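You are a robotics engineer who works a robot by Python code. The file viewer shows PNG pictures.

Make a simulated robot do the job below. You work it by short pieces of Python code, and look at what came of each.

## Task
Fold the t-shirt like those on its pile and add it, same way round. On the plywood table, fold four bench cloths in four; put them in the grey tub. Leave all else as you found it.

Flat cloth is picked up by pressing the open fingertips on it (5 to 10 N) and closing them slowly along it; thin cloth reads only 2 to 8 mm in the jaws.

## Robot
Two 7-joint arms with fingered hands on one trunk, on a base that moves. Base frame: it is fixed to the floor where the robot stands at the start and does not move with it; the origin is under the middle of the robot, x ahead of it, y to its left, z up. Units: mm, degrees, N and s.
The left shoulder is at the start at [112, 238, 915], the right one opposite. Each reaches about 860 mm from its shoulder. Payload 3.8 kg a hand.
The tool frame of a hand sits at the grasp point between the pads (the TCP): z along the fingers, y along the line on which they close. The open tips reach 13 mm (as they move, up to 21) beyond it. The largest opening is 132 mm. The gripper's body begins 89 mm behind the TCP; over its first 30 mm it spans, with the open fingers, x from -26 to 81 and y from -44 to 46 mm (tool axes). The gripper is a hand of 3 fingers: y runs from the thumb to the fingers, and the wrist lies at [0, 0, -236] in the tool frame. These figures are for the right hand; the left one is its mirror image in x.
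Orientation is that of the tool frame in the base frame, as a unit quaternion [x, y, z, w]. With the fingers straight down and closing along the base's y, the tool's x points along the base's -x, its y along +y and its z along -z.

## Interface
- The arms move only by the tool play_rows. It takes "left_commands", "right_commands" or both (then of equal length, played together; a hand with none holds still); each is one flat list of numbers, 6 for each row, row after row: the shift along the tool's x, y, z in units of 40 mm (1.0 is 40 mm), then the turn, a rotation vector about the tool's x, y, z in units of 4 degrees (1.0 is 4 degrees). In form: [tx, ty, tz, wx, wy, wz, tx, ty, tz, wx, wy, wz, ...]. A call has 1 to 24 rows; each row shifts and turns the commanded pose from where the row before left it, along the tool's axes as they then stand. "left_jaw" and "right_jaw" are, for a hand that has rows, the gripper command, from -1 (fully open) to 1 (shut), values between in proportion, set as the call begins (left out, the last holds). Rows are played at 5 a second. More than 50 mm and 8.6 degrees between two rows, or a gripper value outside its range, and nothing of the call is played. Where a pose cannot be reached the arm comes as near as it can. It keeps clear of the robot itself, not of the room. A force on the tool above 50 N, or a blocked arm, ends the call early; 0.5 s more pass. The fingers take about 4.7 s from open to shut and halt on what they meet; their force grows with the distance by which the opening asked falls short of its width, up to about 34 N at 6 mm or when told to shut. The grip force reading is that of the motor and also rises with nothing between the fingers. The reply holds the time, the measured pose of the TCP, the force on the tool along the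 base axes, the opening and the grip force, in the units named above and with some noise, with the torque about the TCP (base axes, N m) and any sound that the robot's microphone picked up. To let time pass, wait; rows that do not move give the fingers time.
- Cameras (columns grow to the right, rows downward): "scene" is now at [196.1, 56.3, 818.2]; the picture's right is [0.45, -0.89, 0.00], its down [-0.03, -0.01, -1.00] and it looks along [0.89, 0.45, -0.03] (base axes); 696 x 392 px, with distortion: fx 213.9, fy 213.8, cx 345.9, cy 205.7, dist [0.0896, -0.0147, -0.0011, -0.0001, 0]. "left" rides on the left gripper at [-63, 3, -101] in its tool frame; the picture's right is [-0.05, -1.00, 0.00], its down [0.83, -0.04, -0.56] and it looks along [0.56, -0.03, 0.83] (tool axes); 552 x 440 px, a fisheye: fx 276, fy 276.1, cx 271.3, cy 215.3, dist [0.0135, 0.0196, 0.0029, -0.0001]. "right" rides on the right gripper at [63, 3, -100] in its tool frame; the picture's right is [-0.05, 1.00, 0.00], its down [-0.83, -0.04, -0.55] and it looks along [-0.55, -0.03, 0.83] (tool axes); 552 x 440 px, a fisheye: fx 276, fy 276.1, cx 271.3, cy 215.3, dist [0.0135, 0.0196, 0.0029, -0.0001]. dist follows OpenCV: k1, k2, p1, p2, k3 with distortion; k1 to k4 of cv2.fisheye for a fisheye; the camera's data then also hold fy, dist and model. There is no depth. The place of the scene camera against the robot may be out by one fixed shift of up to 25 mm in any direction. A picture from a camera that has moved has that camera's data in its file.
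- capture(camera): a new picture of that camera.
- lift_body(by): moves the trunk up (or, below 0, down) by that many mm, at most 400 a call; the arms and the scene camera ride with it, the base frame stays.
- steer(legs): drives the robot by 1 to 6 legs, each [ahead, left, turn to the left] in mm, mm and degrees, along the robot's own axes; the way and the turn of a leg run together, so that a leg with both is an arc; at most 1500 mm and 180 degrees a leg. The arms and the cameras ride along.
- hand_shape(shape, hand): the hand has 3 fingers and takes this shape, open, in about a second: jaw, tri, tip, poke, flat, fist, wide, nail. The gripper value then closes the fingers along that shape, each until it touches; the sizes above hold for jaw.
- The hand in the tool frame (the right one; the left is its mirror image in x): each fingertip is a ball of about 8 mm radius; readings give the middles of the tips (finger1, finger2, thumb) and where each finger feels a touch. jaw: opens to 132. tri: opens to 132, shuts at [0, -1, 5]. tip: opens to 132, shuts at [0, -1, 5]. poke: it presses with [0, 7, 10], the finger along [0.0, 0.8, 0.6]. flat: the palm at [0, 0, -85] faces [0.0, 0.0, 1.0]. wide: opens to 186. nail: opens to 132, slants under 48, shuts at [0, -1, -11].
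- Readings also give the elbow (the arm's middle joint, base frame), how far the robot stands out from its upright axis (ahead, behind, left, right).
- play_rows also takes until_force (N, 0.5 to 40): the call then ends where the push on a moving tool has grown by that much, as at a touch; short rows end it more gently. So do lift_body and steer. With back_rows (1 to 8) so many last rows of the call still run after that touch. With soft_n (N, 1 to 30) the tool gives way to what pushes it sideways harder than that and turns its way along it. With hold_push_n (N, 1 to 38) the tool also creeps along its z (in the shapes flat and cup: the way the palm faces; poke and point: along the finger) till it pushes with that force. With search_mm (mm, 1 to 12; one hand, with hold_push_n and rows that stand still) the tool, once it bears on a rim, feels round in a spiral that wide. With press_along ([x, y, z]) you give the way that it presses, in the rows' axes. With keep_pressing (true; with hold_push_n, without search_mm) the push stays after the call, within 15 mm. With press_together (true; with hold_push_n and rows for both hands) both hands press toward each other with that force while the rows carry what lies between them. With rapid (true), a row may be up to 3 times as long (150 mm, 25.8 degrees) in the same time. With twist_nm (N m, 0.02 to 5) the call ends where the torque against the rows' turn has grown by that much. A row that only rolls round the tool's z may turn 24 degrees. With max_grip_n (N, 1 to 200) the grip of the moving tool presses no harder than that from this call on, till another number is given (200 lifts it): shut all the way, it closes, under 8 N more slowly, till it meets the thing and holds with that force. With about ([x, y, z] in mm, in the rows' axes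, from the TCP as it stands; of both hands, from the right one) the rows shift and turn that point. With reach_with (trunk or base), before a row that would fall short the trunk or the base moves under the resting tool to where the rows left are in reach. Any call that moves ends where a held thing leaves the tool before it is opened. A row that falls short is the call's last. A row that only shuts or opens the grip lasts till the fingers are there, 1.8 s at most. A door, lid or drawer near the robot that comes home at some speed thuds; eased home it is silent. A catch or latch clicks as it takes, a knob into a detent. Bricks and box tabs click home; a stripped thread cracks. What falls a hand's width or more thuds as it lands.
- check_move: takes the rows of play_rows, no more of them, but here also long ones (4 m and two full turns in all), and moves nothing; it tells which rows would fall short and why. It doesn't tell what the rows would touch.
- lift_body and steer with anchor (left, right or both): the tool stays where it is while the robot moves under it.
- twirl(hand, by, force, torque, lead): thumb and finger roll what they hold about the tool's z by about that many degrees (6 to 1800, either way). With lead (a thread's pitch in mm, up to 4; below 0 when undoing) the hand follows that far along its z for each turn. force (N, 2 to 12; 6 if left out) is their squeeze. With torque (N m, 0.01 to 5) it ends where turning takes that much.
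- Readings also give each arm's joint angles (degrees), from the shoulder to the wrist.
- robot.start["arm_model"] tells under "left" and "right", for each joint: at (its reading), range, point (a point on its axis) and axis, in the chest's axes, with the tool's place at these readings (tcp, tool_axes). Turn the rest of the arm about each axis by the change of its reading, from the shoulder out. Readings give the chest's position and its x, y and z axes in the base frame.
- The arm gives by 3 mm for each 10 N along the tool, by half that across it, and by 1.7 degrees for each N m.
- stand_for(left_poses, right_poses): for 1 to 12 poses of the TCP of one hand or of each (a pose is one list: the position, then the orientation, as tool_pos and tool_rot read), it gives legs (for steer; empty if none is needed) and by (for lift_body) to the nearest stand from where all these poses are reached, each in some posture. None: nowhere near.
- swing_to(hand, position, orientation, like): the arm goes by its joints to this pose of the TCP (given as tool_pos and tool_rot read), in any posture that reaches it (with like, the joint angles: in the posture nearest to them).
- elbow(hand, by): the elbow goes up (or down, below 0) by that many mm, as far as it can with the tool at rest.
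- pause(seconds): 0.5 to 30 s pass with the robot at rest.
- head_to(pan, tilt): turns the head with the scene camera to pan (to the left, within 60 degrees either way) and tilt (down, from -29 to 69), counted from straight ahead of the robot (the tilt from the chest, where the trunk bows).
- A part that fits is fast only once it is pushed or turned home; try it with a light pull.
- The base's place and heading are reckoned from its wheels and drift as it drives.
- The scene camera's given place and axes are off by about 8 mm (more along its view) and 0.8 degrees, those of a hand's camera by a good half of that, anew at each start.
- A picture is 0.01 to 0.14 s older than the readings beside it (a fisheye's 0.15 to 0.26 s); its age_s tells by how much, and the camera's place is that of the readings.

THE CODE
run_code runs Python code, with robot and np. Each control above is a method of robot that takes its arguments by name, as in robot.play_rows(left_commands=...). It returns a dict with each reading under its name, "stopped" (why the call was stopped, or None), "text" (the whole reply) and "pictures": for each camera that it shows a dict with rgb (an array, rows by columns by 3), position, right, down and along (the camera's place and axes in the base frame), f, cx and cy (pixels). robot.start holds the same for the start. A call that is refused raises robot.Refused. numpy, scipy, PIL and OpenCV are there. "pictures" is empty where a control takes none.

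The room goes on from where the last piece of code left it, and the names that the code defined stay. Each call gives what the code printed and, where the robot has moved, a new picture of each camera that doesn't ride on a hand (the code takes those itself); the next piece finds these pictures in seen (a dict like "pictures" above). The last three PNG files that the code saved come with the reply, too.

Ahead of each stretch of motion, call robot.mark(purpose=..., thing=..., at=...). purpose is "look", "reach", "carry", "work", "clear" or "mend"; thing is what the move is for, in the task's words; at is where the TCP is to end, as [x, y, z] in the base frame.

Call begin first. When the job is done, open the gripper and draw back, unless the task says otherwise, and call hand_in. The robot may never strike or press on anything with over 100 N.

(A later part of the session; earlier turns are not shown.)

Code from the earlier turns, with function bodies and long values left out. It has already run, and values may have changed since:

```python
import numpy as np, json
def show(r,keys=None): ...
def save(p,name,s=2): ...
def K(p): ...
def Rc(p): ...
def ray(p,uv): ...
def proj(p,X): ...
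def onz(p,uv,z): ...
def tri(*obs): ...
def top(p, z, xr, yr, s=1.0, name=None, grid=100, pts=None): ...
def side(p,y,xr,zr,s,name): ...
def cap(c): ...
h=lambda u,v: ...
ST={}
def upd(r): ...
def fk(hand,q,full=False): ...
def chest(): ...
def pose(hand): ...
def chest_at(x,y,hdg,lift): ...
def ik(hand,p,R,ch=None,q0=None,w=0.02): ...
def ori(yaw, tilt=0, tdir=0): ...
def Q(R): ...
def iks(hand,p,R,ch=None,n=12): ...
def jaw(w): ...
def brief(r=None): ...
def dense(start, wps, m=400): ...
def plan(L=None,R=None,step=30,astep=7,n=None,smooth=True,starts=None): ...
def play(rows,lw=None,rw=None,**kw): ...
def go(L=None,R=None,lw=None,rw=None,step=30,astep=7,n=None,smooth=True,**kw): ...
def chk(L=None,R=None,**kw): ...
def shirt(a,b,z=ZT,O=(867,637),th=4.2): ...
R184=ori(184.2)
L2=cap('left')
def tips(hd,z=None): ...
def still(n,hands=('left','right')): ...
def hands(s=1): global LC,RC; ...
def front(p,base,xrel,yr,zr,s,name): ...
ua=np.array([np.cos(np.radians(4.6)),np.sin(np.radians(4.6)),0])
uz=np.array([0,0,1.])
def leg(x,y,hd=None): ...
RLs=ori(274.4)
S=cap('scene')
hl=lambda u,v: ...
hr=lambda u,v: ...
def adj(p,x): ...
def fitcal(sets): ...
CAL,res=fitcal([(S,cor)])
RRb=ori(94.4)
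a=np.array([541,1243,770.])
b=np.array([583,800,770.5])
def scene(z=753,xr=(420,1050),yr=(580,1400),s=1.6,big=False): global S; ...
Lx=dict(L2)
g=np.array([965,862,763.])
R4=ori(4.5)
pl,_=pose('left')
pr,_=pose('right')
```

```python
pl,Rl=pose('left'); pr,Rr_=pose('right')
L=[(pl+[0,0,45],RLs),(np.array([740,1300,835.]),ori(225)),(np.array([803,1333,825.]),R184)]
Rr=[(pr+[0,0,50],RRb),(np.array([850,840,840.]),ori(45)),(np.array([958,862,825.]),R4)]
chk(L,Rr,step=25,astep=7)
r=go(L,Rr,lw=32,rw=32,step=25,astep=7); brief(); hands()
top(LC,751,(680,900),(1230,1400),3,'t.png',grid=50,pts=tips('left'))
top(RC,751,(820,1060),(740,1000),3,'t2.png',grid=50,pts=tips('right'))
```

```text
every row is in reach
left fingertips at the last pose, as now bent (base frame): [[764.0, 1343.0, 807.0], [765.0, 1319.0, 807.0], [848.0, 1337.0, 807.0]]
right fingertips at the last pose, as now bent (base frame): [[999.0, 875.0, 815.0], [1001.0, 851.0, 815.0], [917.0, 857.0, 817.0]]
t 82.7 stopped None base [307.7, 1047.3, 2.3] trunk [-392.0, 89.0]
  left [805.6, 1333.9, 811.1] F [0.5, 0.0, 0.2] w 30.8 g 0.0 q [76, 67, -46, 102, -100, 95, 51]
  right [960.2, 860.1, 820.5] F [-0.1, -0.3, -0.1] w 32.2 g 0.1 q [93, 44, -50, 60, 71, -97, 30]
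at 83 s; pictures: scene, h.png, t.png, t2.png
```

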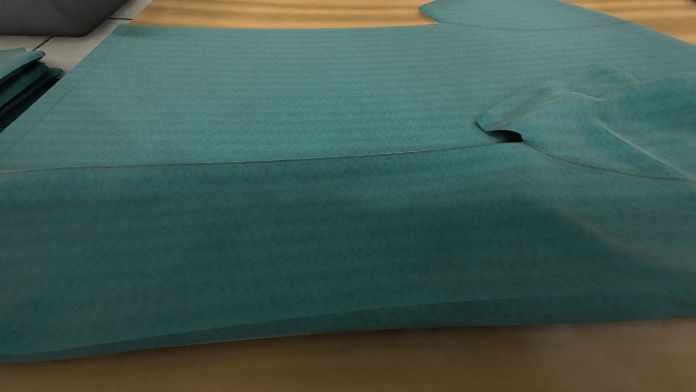

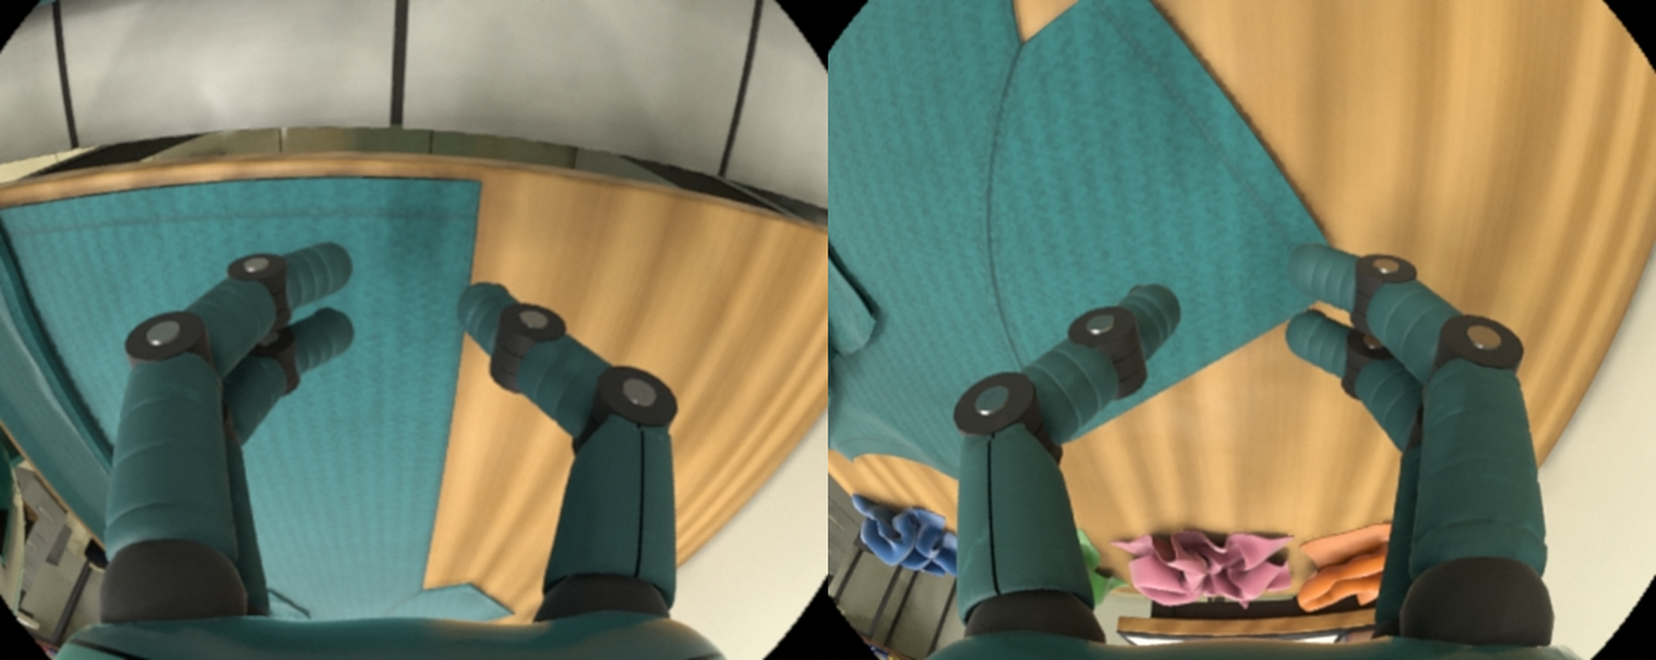

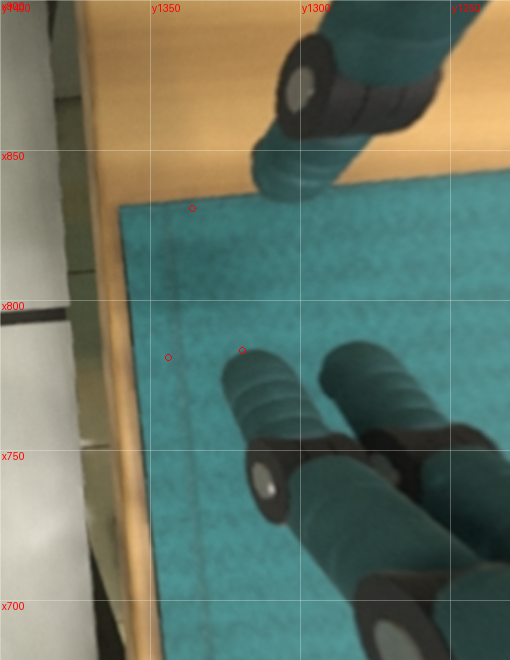

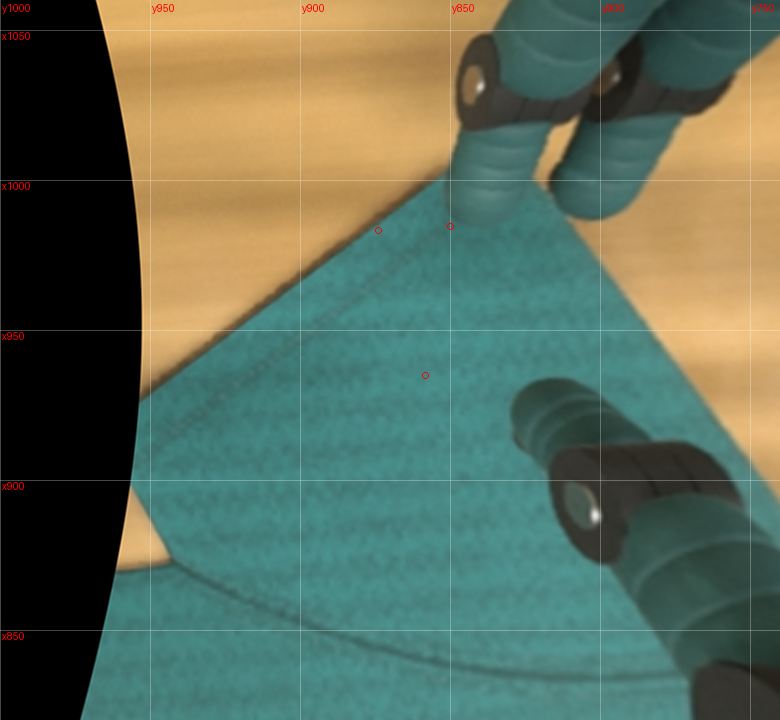

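```python
def shiftrows(d,n,tot):
    out={}
    for k,v in d.items():
        R=pose(k)[1]; rows=np.zeros((tot,6)); rows[:n,:3]=(R.T@np.array(v,float))/40/n; out[k]=rows
    return out
go([(np.array([803,1334,770.]),R184)],[(np.array([963,855,770.]),R4)],step=18)
r=play(still(5),hold_push_n=6); brief()
r=play(shiftrows({'left':-19*ua,'right':-15*ua},6,8),lw=0,rw=0,hold_push_n=6); brief(); hands()
```

```text
t 85.3 stopped None base [307.7, 1047.3, 2.3] trunk [-392.0, 89.0]
  left [802.7, 1334.1, 763.9] F [-0.7, 0.5, 6.7] w 31.4 g 0.0 q [72, 65, -48, 100, -105, 90, 50]
  right [962.5, 855.6, 763.9] F [-0.6, -1.5, 6.9] w 32.8 g 0.1 q [89, 41, -50, 56, 68, -91, 27]
t 87.5 stopped None base [307.7, 1047.3, 2.3] trunk [-392.0, 89.0]
  left [783.3, 1332.2, 764.4] F [-0.4, -0.7, 6.4] w 0.0 g 33.9 q [70, 67, -48, 106, -105, 90, 53]
  right [948.2, 854.6, 765.2] F [0.2, -0.8, 6.7] w 0.0 g 33.5 q [86, 44, -50, 62, 69, -92, 30]
at 88 s; pictures: scene, h.png
```

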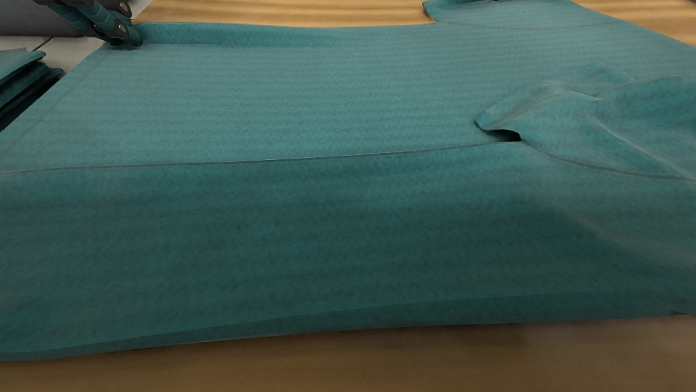

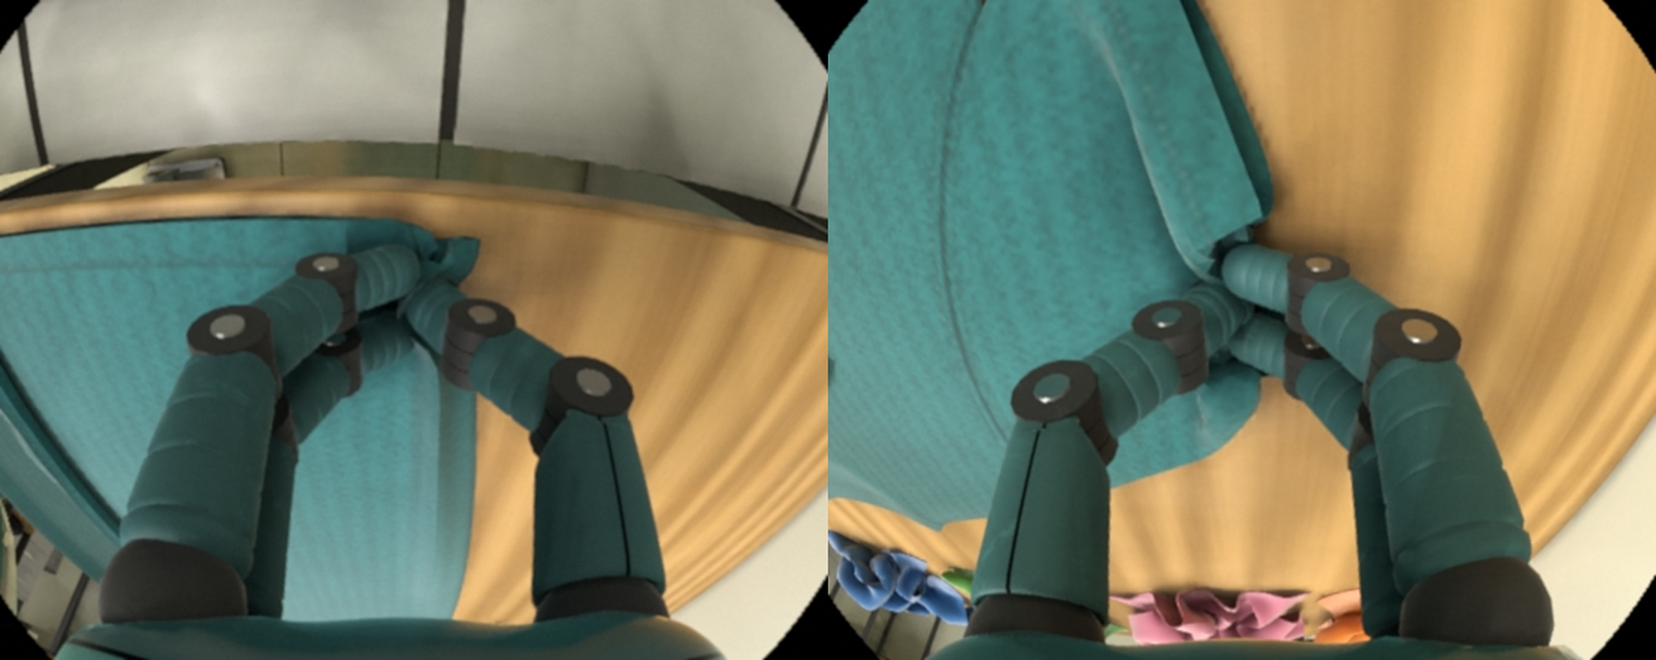

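```python
pl,_=pose('left'); pr,_=pose('right')
cL=np.array([*(pl-54*ua)[:2],764]); cR=np.array([*(pr-175*ua)[:2],764])
robot.mark(purpose='work',thing='t-shirt',at=(cR-170*ua+18*uz).tolist())
L=[(cL+a*ua+z*uz,R184) for a,z in((46,18),(28,40),(0,52))]
Rr=[(cR+a*ua+z*uz,R4) for a,z in((158,45),(105,120),(0,160))]
r=go(L,Rr,step=20); brief()
r=upd(robot.lift_body(by=90,anchor='both')); brief()
scene(big=True); hands()
```

```text
t 91.2 stopped None base [307.6, 1047.3, 2.3] trunk [-392.0, 89.0]
  left [729.2, 1329.2, 813.1] F [0.4, -0.4, -0.3] w 0.0 g 34.1 q [69, 75, -43, 120, -98, 93, 61]
  right [773.3, 839.1, 920.3] F [0.2, 0.0, 0.0] w 0.0 g 33.8 q [90, 73, -48, 115, 95, -101, 61]
t 93.5 stopped None base [307.7, 1047.3, 2.3] trunk [-482.0, 0.0]
  left [729.2, 1329.3, 811.2] F [0.5, -0.6, 0.2] w 0.0 g 33.5 q [54, 60, -58, 101, -108, 84, 52]
  right [773.4, 839.5, 918.8] F [-0.1, -0.1, -0.3] w 0.0 g 33.9 q [72, 61, -61, 102, 85, -90, 52]
at 94 s; pictures: scene, s.png, t.png, h.png
```

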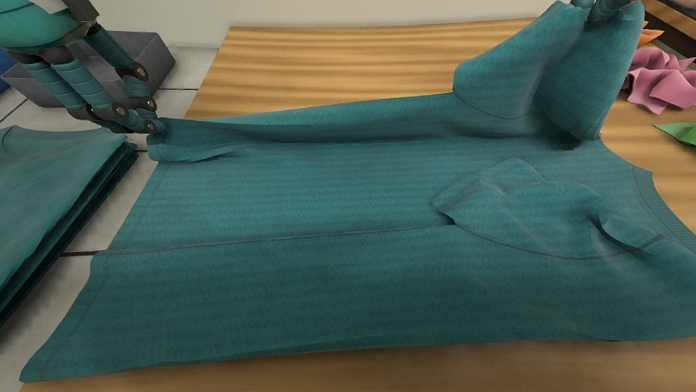

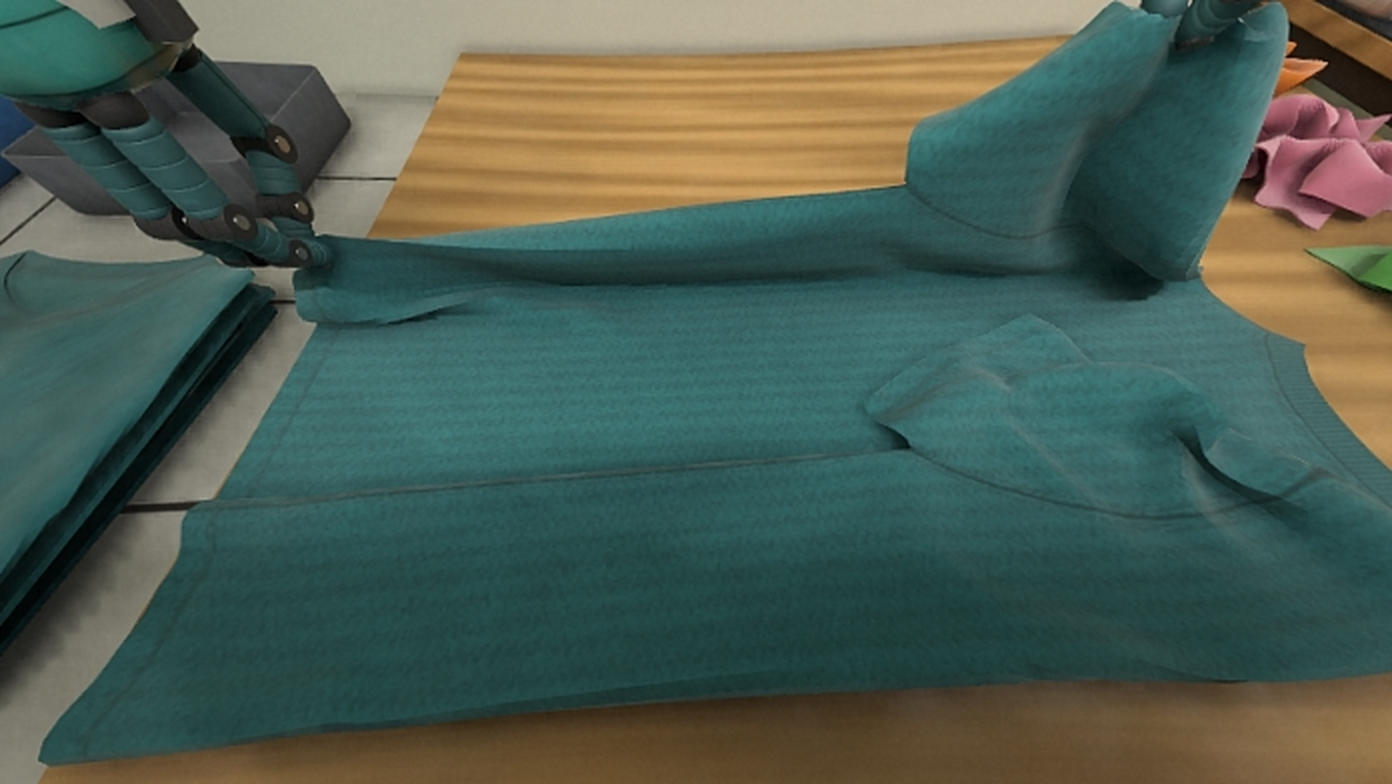

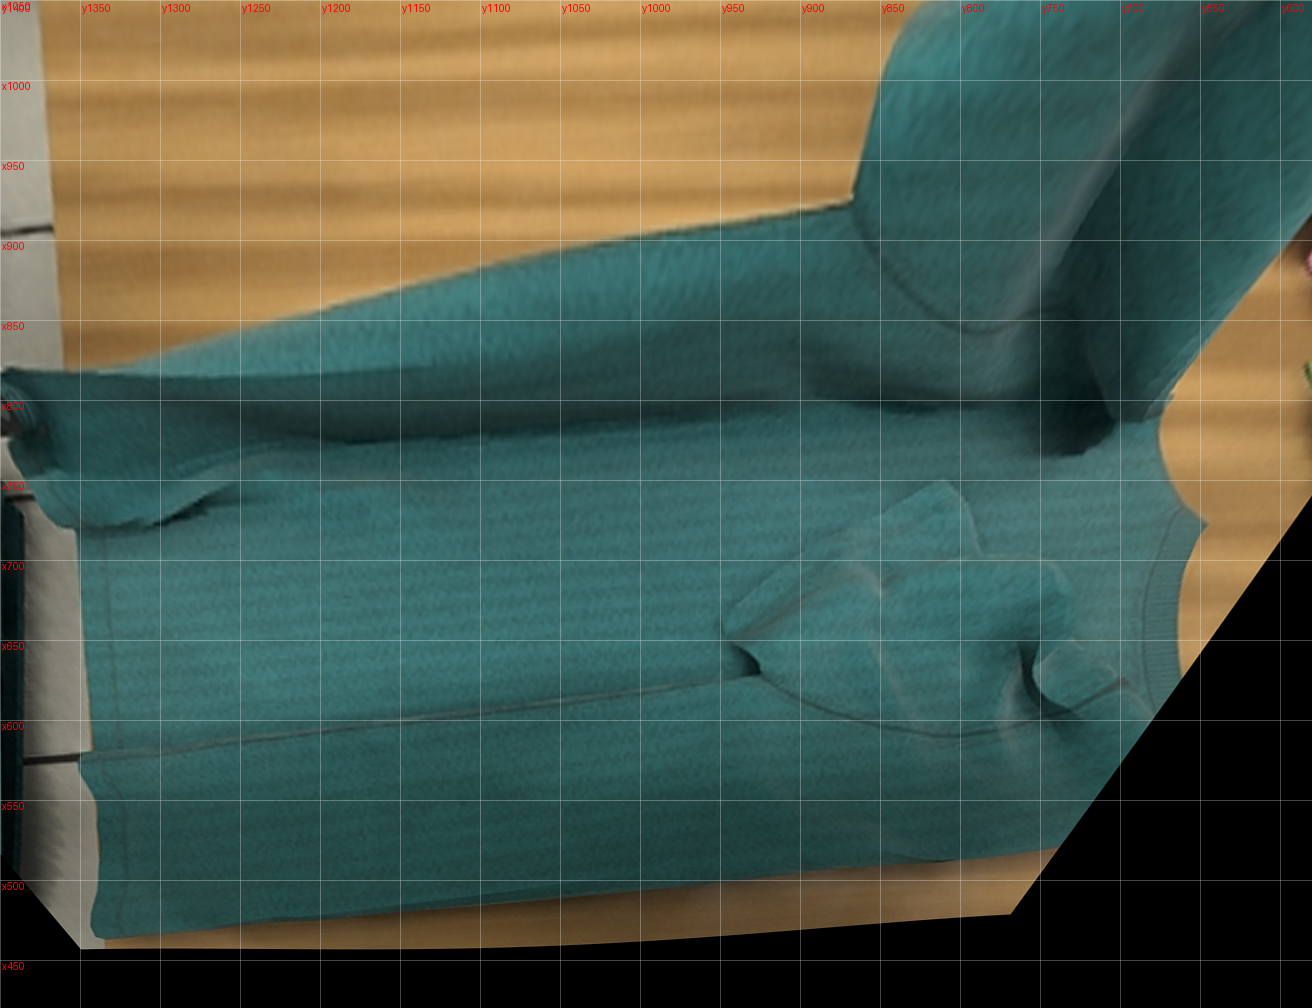

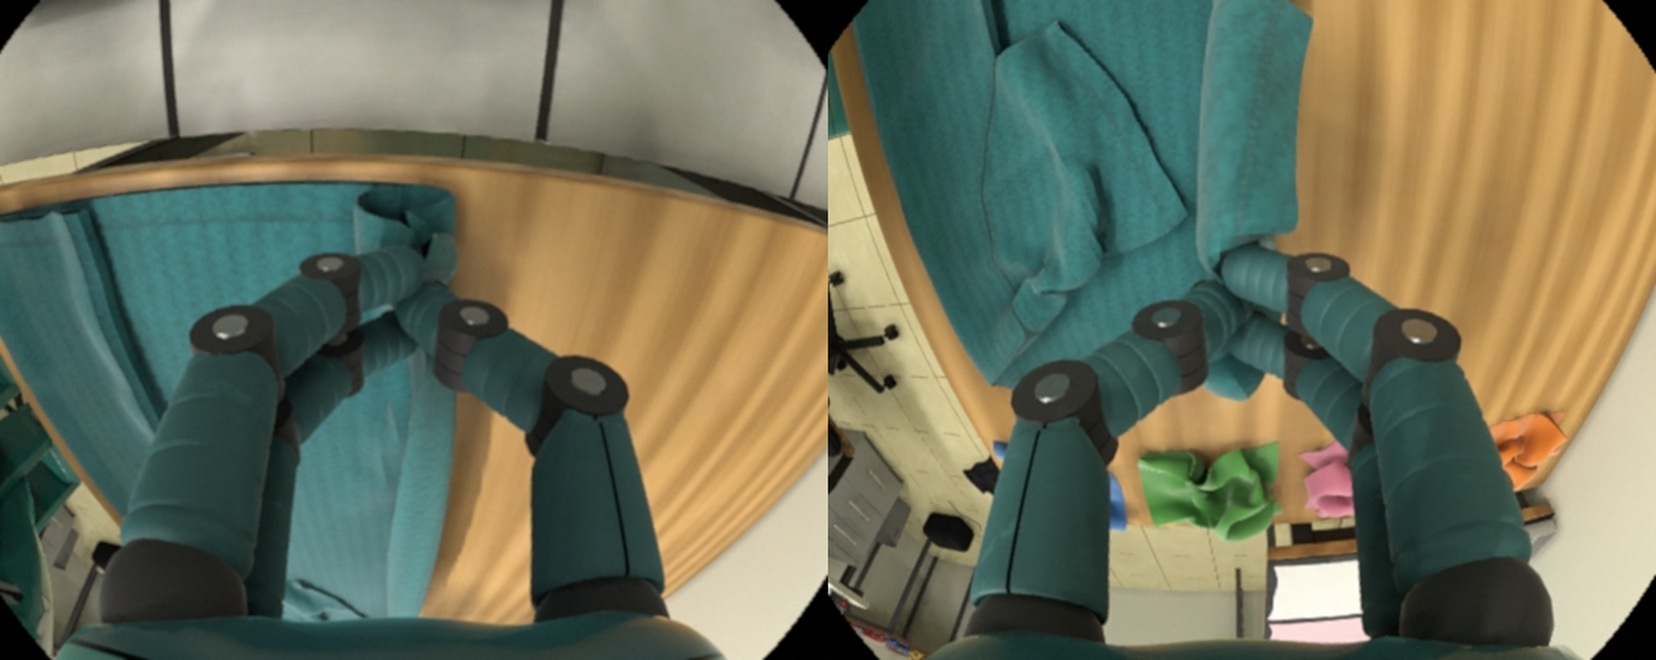

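```python
L=[(cL+a*ua+z*uz,R184) for a,z in((-32,48),(-58,26))]
Rr=[(cR+a*ua+z*uz,R4) for a,z in((-105,125),(-165,40))]
chk(L,Rr,step=18)
r=go(L,Rr,step=18); brief()
scene(big=True); hands()
top(LC,755,(440,900),(1150,1400),2,'t2.png',grid=50,pts=tips('left'))
```

```text
every row is in reach
left fingertips at the last pose, as now bent (base frame): [[669.0, 1334.0, 787.0], [670.0, 1310.0, 786.0], [678.0, 1323.0, 788.0]]
right fingertips at the last pose, as now bent (base frame): [[613.0, 839.0, 800.0], [615.0, 815.0, 800.0], [603.0, 826.0, 801.0]]
t 96.6 stopped None base [307.7, 1047.3, 2.3] trunk [-482.0, 0.0]
  left [671.8, 1322.3, 790.7] F [0.3, 0.0, 0.2] w 0.0 g 33.8 q [48, 64, -58, 113, -113, 81, 59]
  right [609.0, 827.4, 805.7] F [-0.3, -0.2, 0.0] w 0.0 g 34.3 q [52, 69, -69, 131, 65, -78, 72]
at 97 s; pictures: scene, t.png, h.png, t2.png
```

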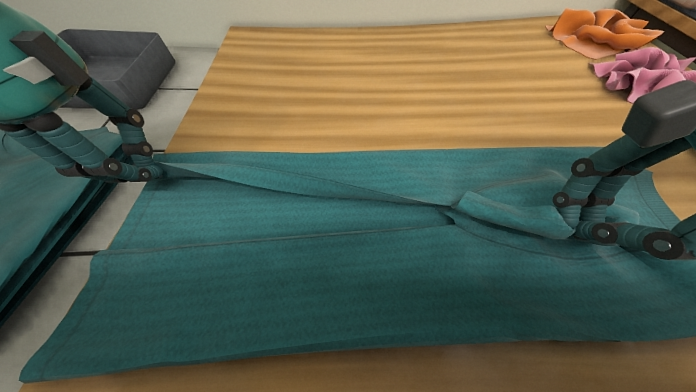

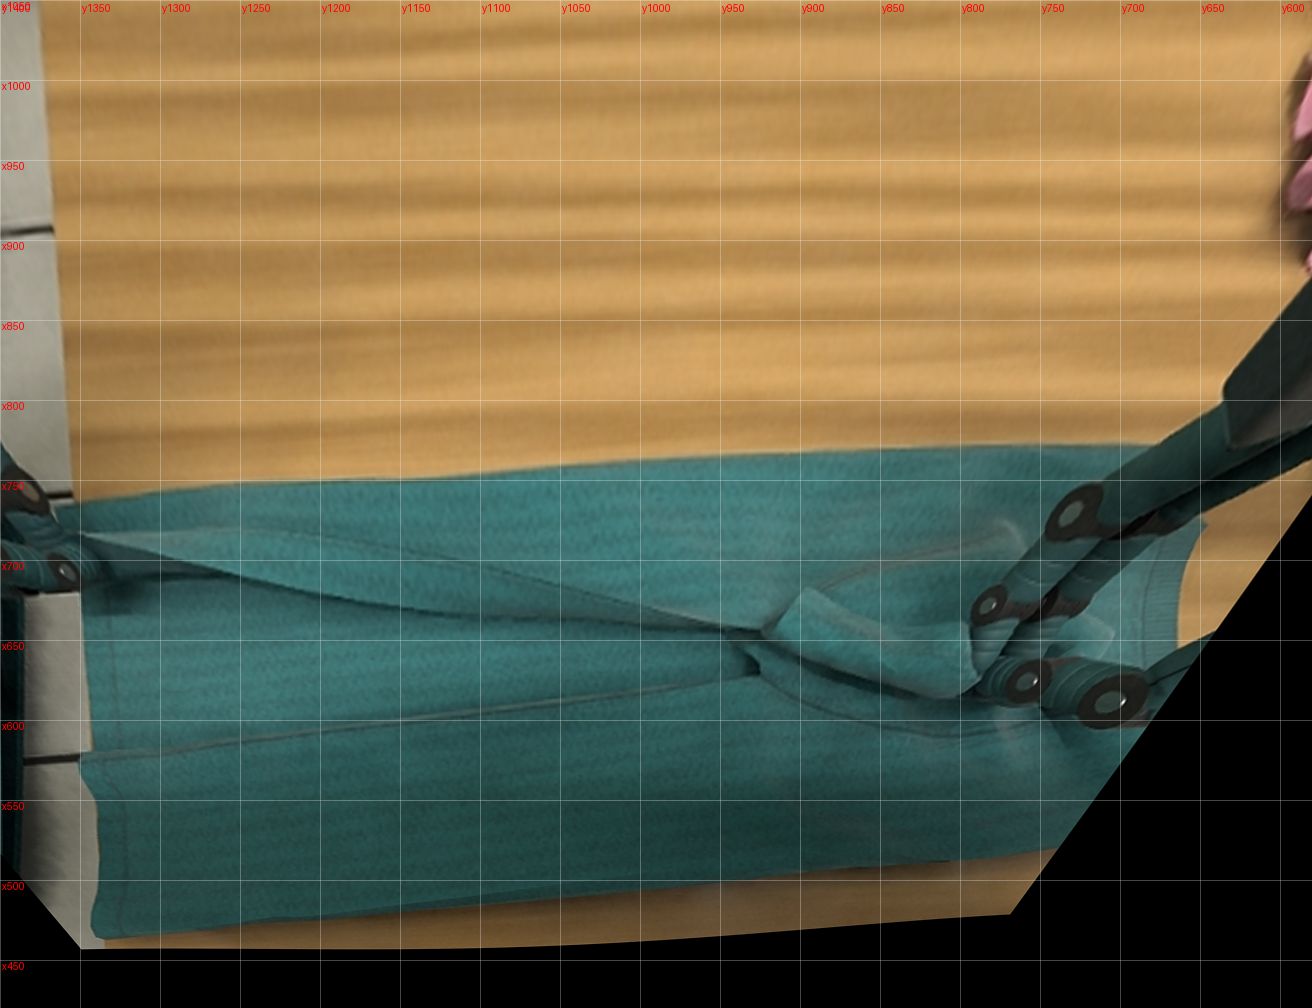

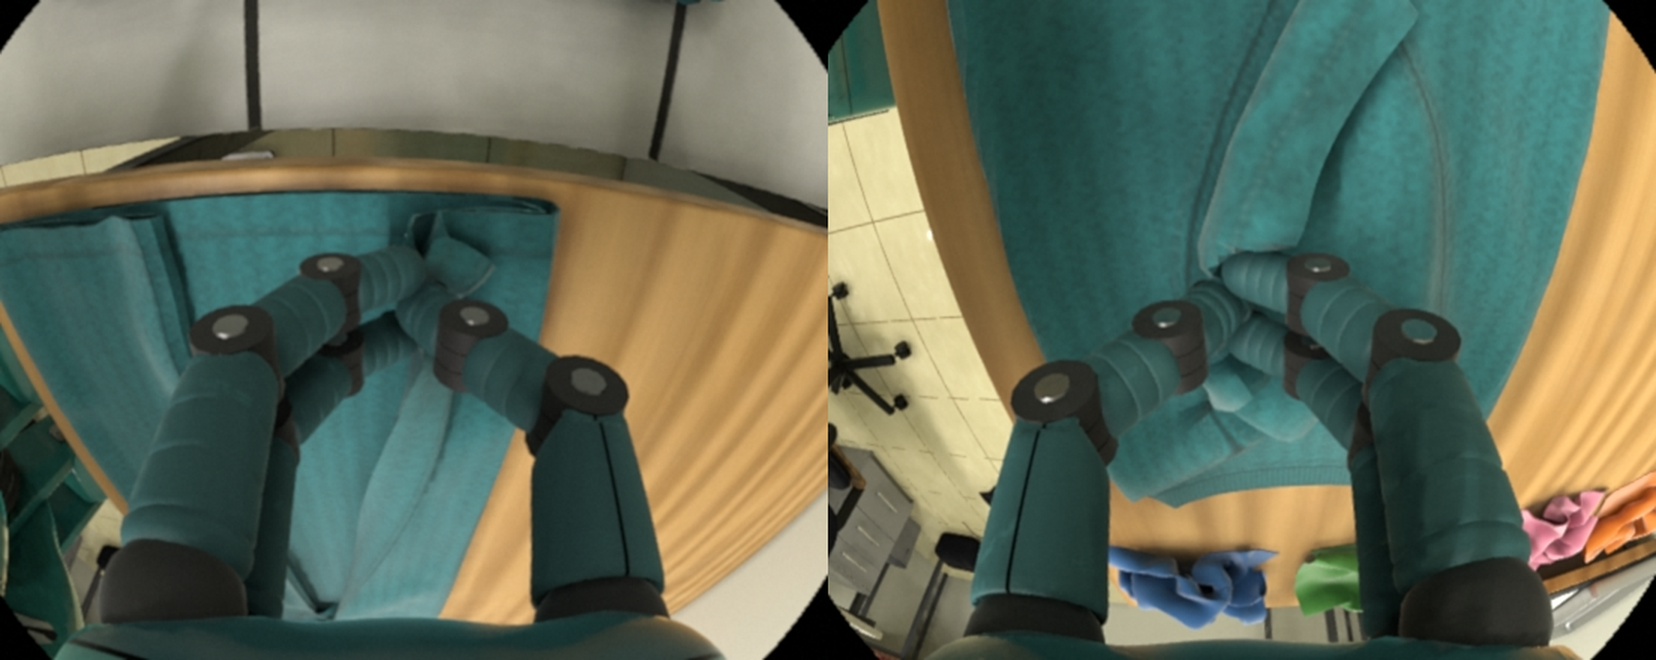

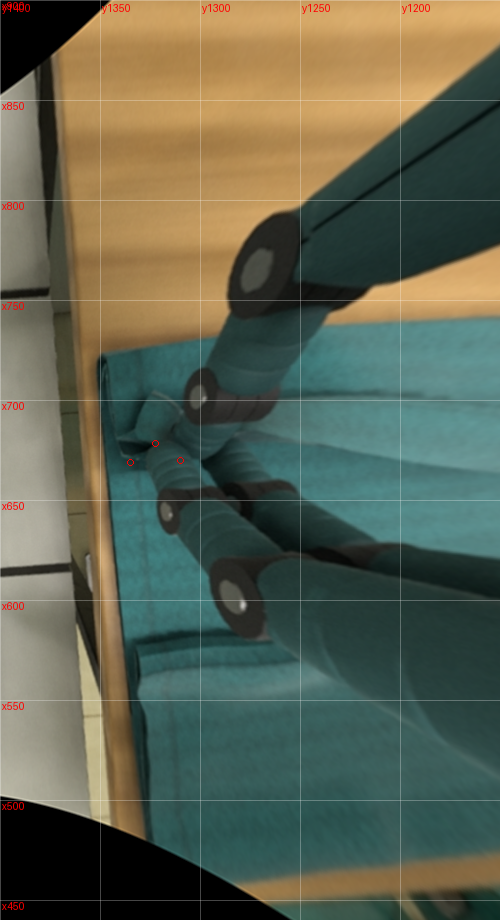

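```python
pl,_=pose('left'); pr,_=pose('right')
go([(pl+2*ua-5*uz,R184)],[(pr+10*ua-12*uz,R4)],n=2)
robot.mark(purpose='clear',thing='t-shirt',at=[700,850,840])
play(still(4),lw=66,rw=66)
pl,_=pose('left'); pr,_=pose('right')
L=[(pl+[0,0,40],R184),(np.array([722,1290,825.]),RLs)]; Rr=[(pr+[0,0,45],R4),(np.array([700,850,845.]),RRb)]
r=go(L,Rr,step=20,astep=8); brief()
scene(z=760,big=False); hands()
top(RC,775,(480,820),(650,1000),2.5,'t2.png',grid=50,pts=tips('right'))
```

```text
t 102.9 stopped None base [307.7, 1047.4, 2.3] trunk [-482.0, 0.0]
  left [722.6, 1289.7, 825.3] F [0.2, 0.3, 0.2] w 67.0 g 0.0 q [51, 53, -49, 104, -112, 93, 146]
  right [699.5, 850.8, 845.1] F [-0.3, -0.2, 0.1] w 66.2 g 0.1 q [67, 64, -72, 116, 77, -79, -25]
at 103 s; pictures: scene, t.png, h.png, t2.png
```

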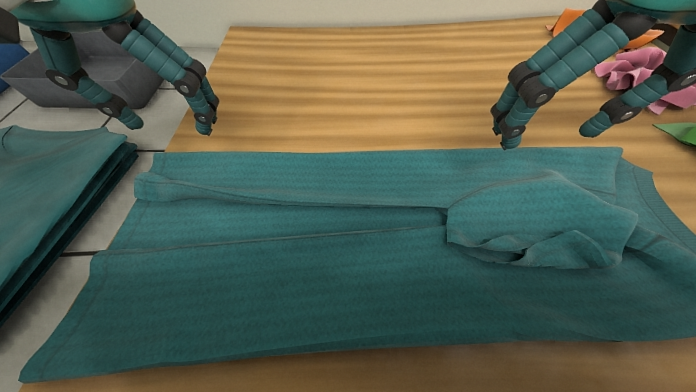

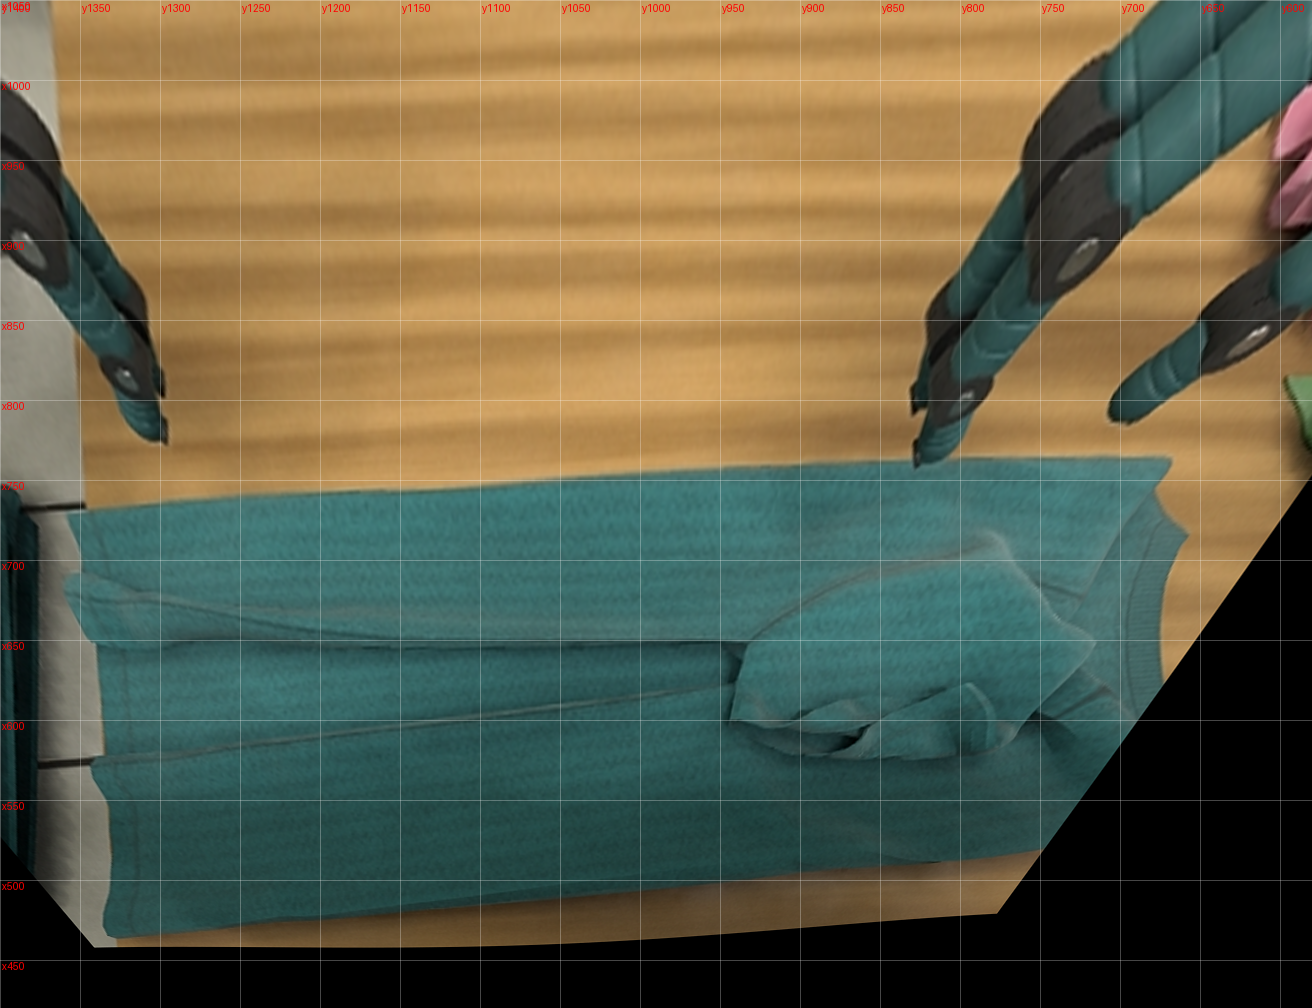

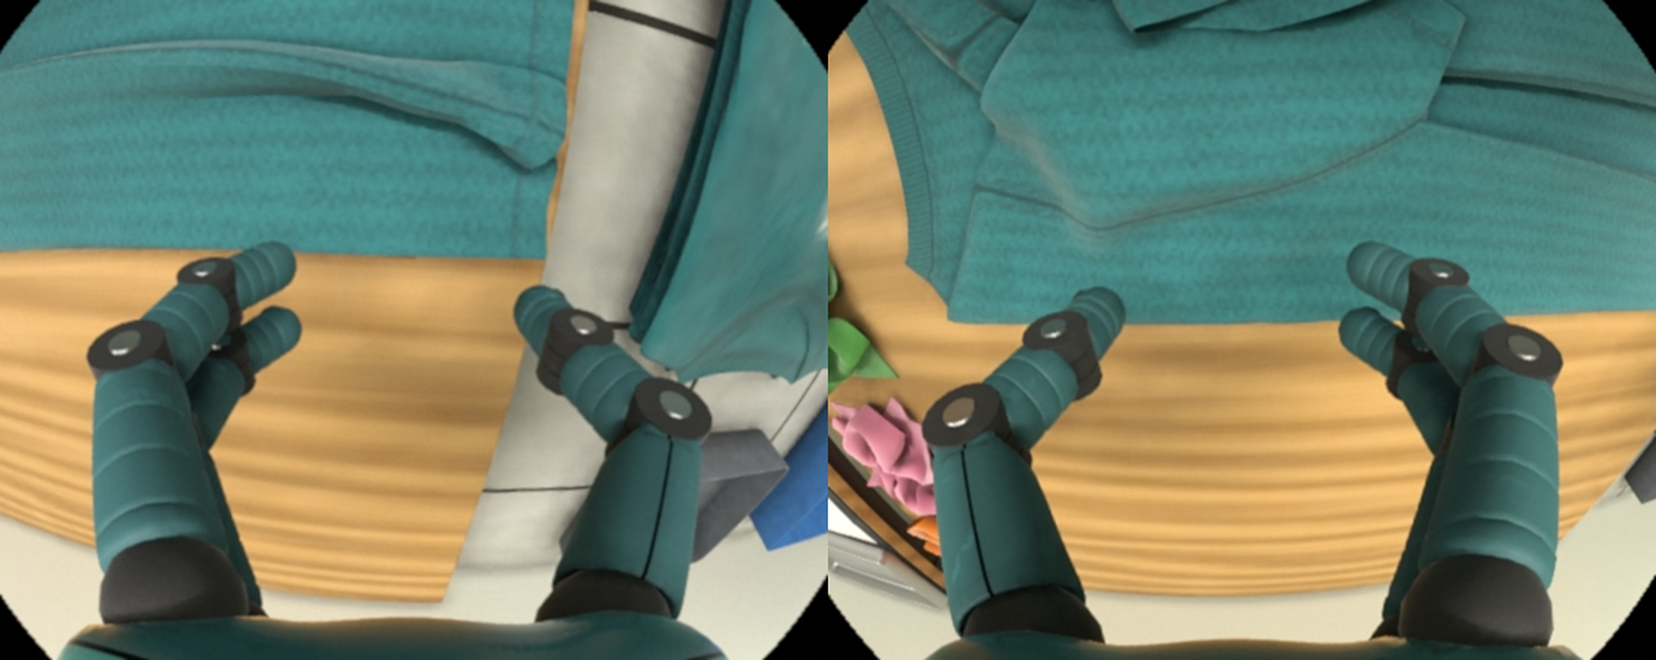

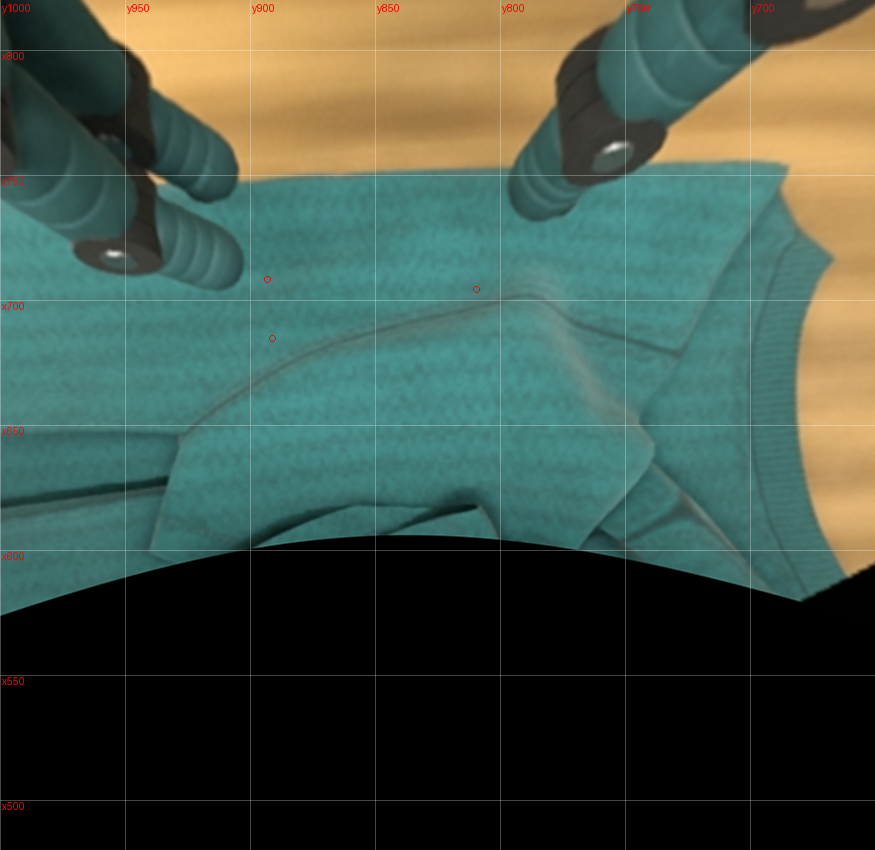

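```python
print(tri((S,(573,231)),(RC,hr(1137,32))),tri((S,(552,171)),(RC,hr(1095,226))),tri((S,(447,241)),(RC,hr(1465,15))),tri((S,(638,215)),(RC,hr(983,103))))
print(tri((S,(150,172)),(LC,hl(531,168))))
a=np.array([704,1287,774.]); b=np.array([645,842,792.])
L=[(a,RLs),(a-98*ua,RLs),(a-110*ua+50*uz,RLs)]; Rr=[(b,RRb),(b-110*ua-10*uz,RRb),(b-110*ua+50*uz,RRb)]
chk(L,Rr,step=16,smooth=False)
```

```text
(array([617. , 808.8, 770. ]), [array([-1.1, -0.6]), array([-1.1, -1.2])]) (array([705.9, 786.5, 767.5]), [array([2. , 1.5]), array([2.4, 3.3])]) (array([597.4, 946. , 766. ]), [array([0.7, 0.8]), array([0.7, 1.5])]) (array([638.8, 737.9, 774.3]), [array([-2.9, -0.9]), array([-2.3, -1.9])])
(array([ 684.6, 1333.4,  770.1]), [array([ 1.1, -0.5]), array([ 1.8, -1.4])])
right hand would fall short: row 15, 16 (row 15: joint 4, 6 at its end (1 is at the shoulder); short by 7.0 mm and 0.0 degrees; the last pose is in reach with the trunk moved by -350.0 mm; with reach_with the robot looks for a place from which the rows are in reach)
left fingertips at the last pose, as now bent (base frame): [[585.0, 1237.0, 818.0], [609.0, 1239.0, 819.0], [591.0, 1322.0, 820.0]]
right fingertips at the last pose, as now bent (base frame): [[520.0, 873.0, 836.0], [544.0, 875.0, 836.0], [538.0, 791.0, 838.0]]
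at 103 s; pictures: scene
```

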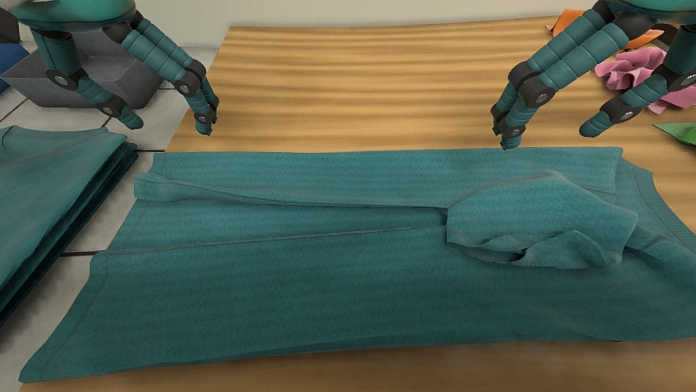

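```python
robot.mark(purpose='work',thing='t-shirt',at=[540,834,778])
b=np.array([640,842,782.])
L=[(a,RLs),(a-96*ua,RLs),(a-96*ua+45*uz,RLs)]; Rr=[(b,RRb),(b-100*ua-5*uz,RRb),(b-90*ua+35*uz,RRb)]
r=go(L,Rr,step=16,smooth=False); brief()
scene(z=760,big=True); hands()
```

```text
t 106.3 stopped None base [307.7, 1047.3, 2.3] trunk [-482.0, 0.0]
  left [607.9, 1280.1, 818.3] F [0.4, -0.2, 0.0] w 67.0 g 0.0 q [40, 59, -49, 128, -118, 94, 160]
  right [549.7, 834.3, 816.7] F [-0.5, -0.1, -0.1] w 66.2 g 0.0 q [55, 72, -78, 143, 60, -78, -6]
at 106 s; pictures: scene, s.png, t.png, h.png
```

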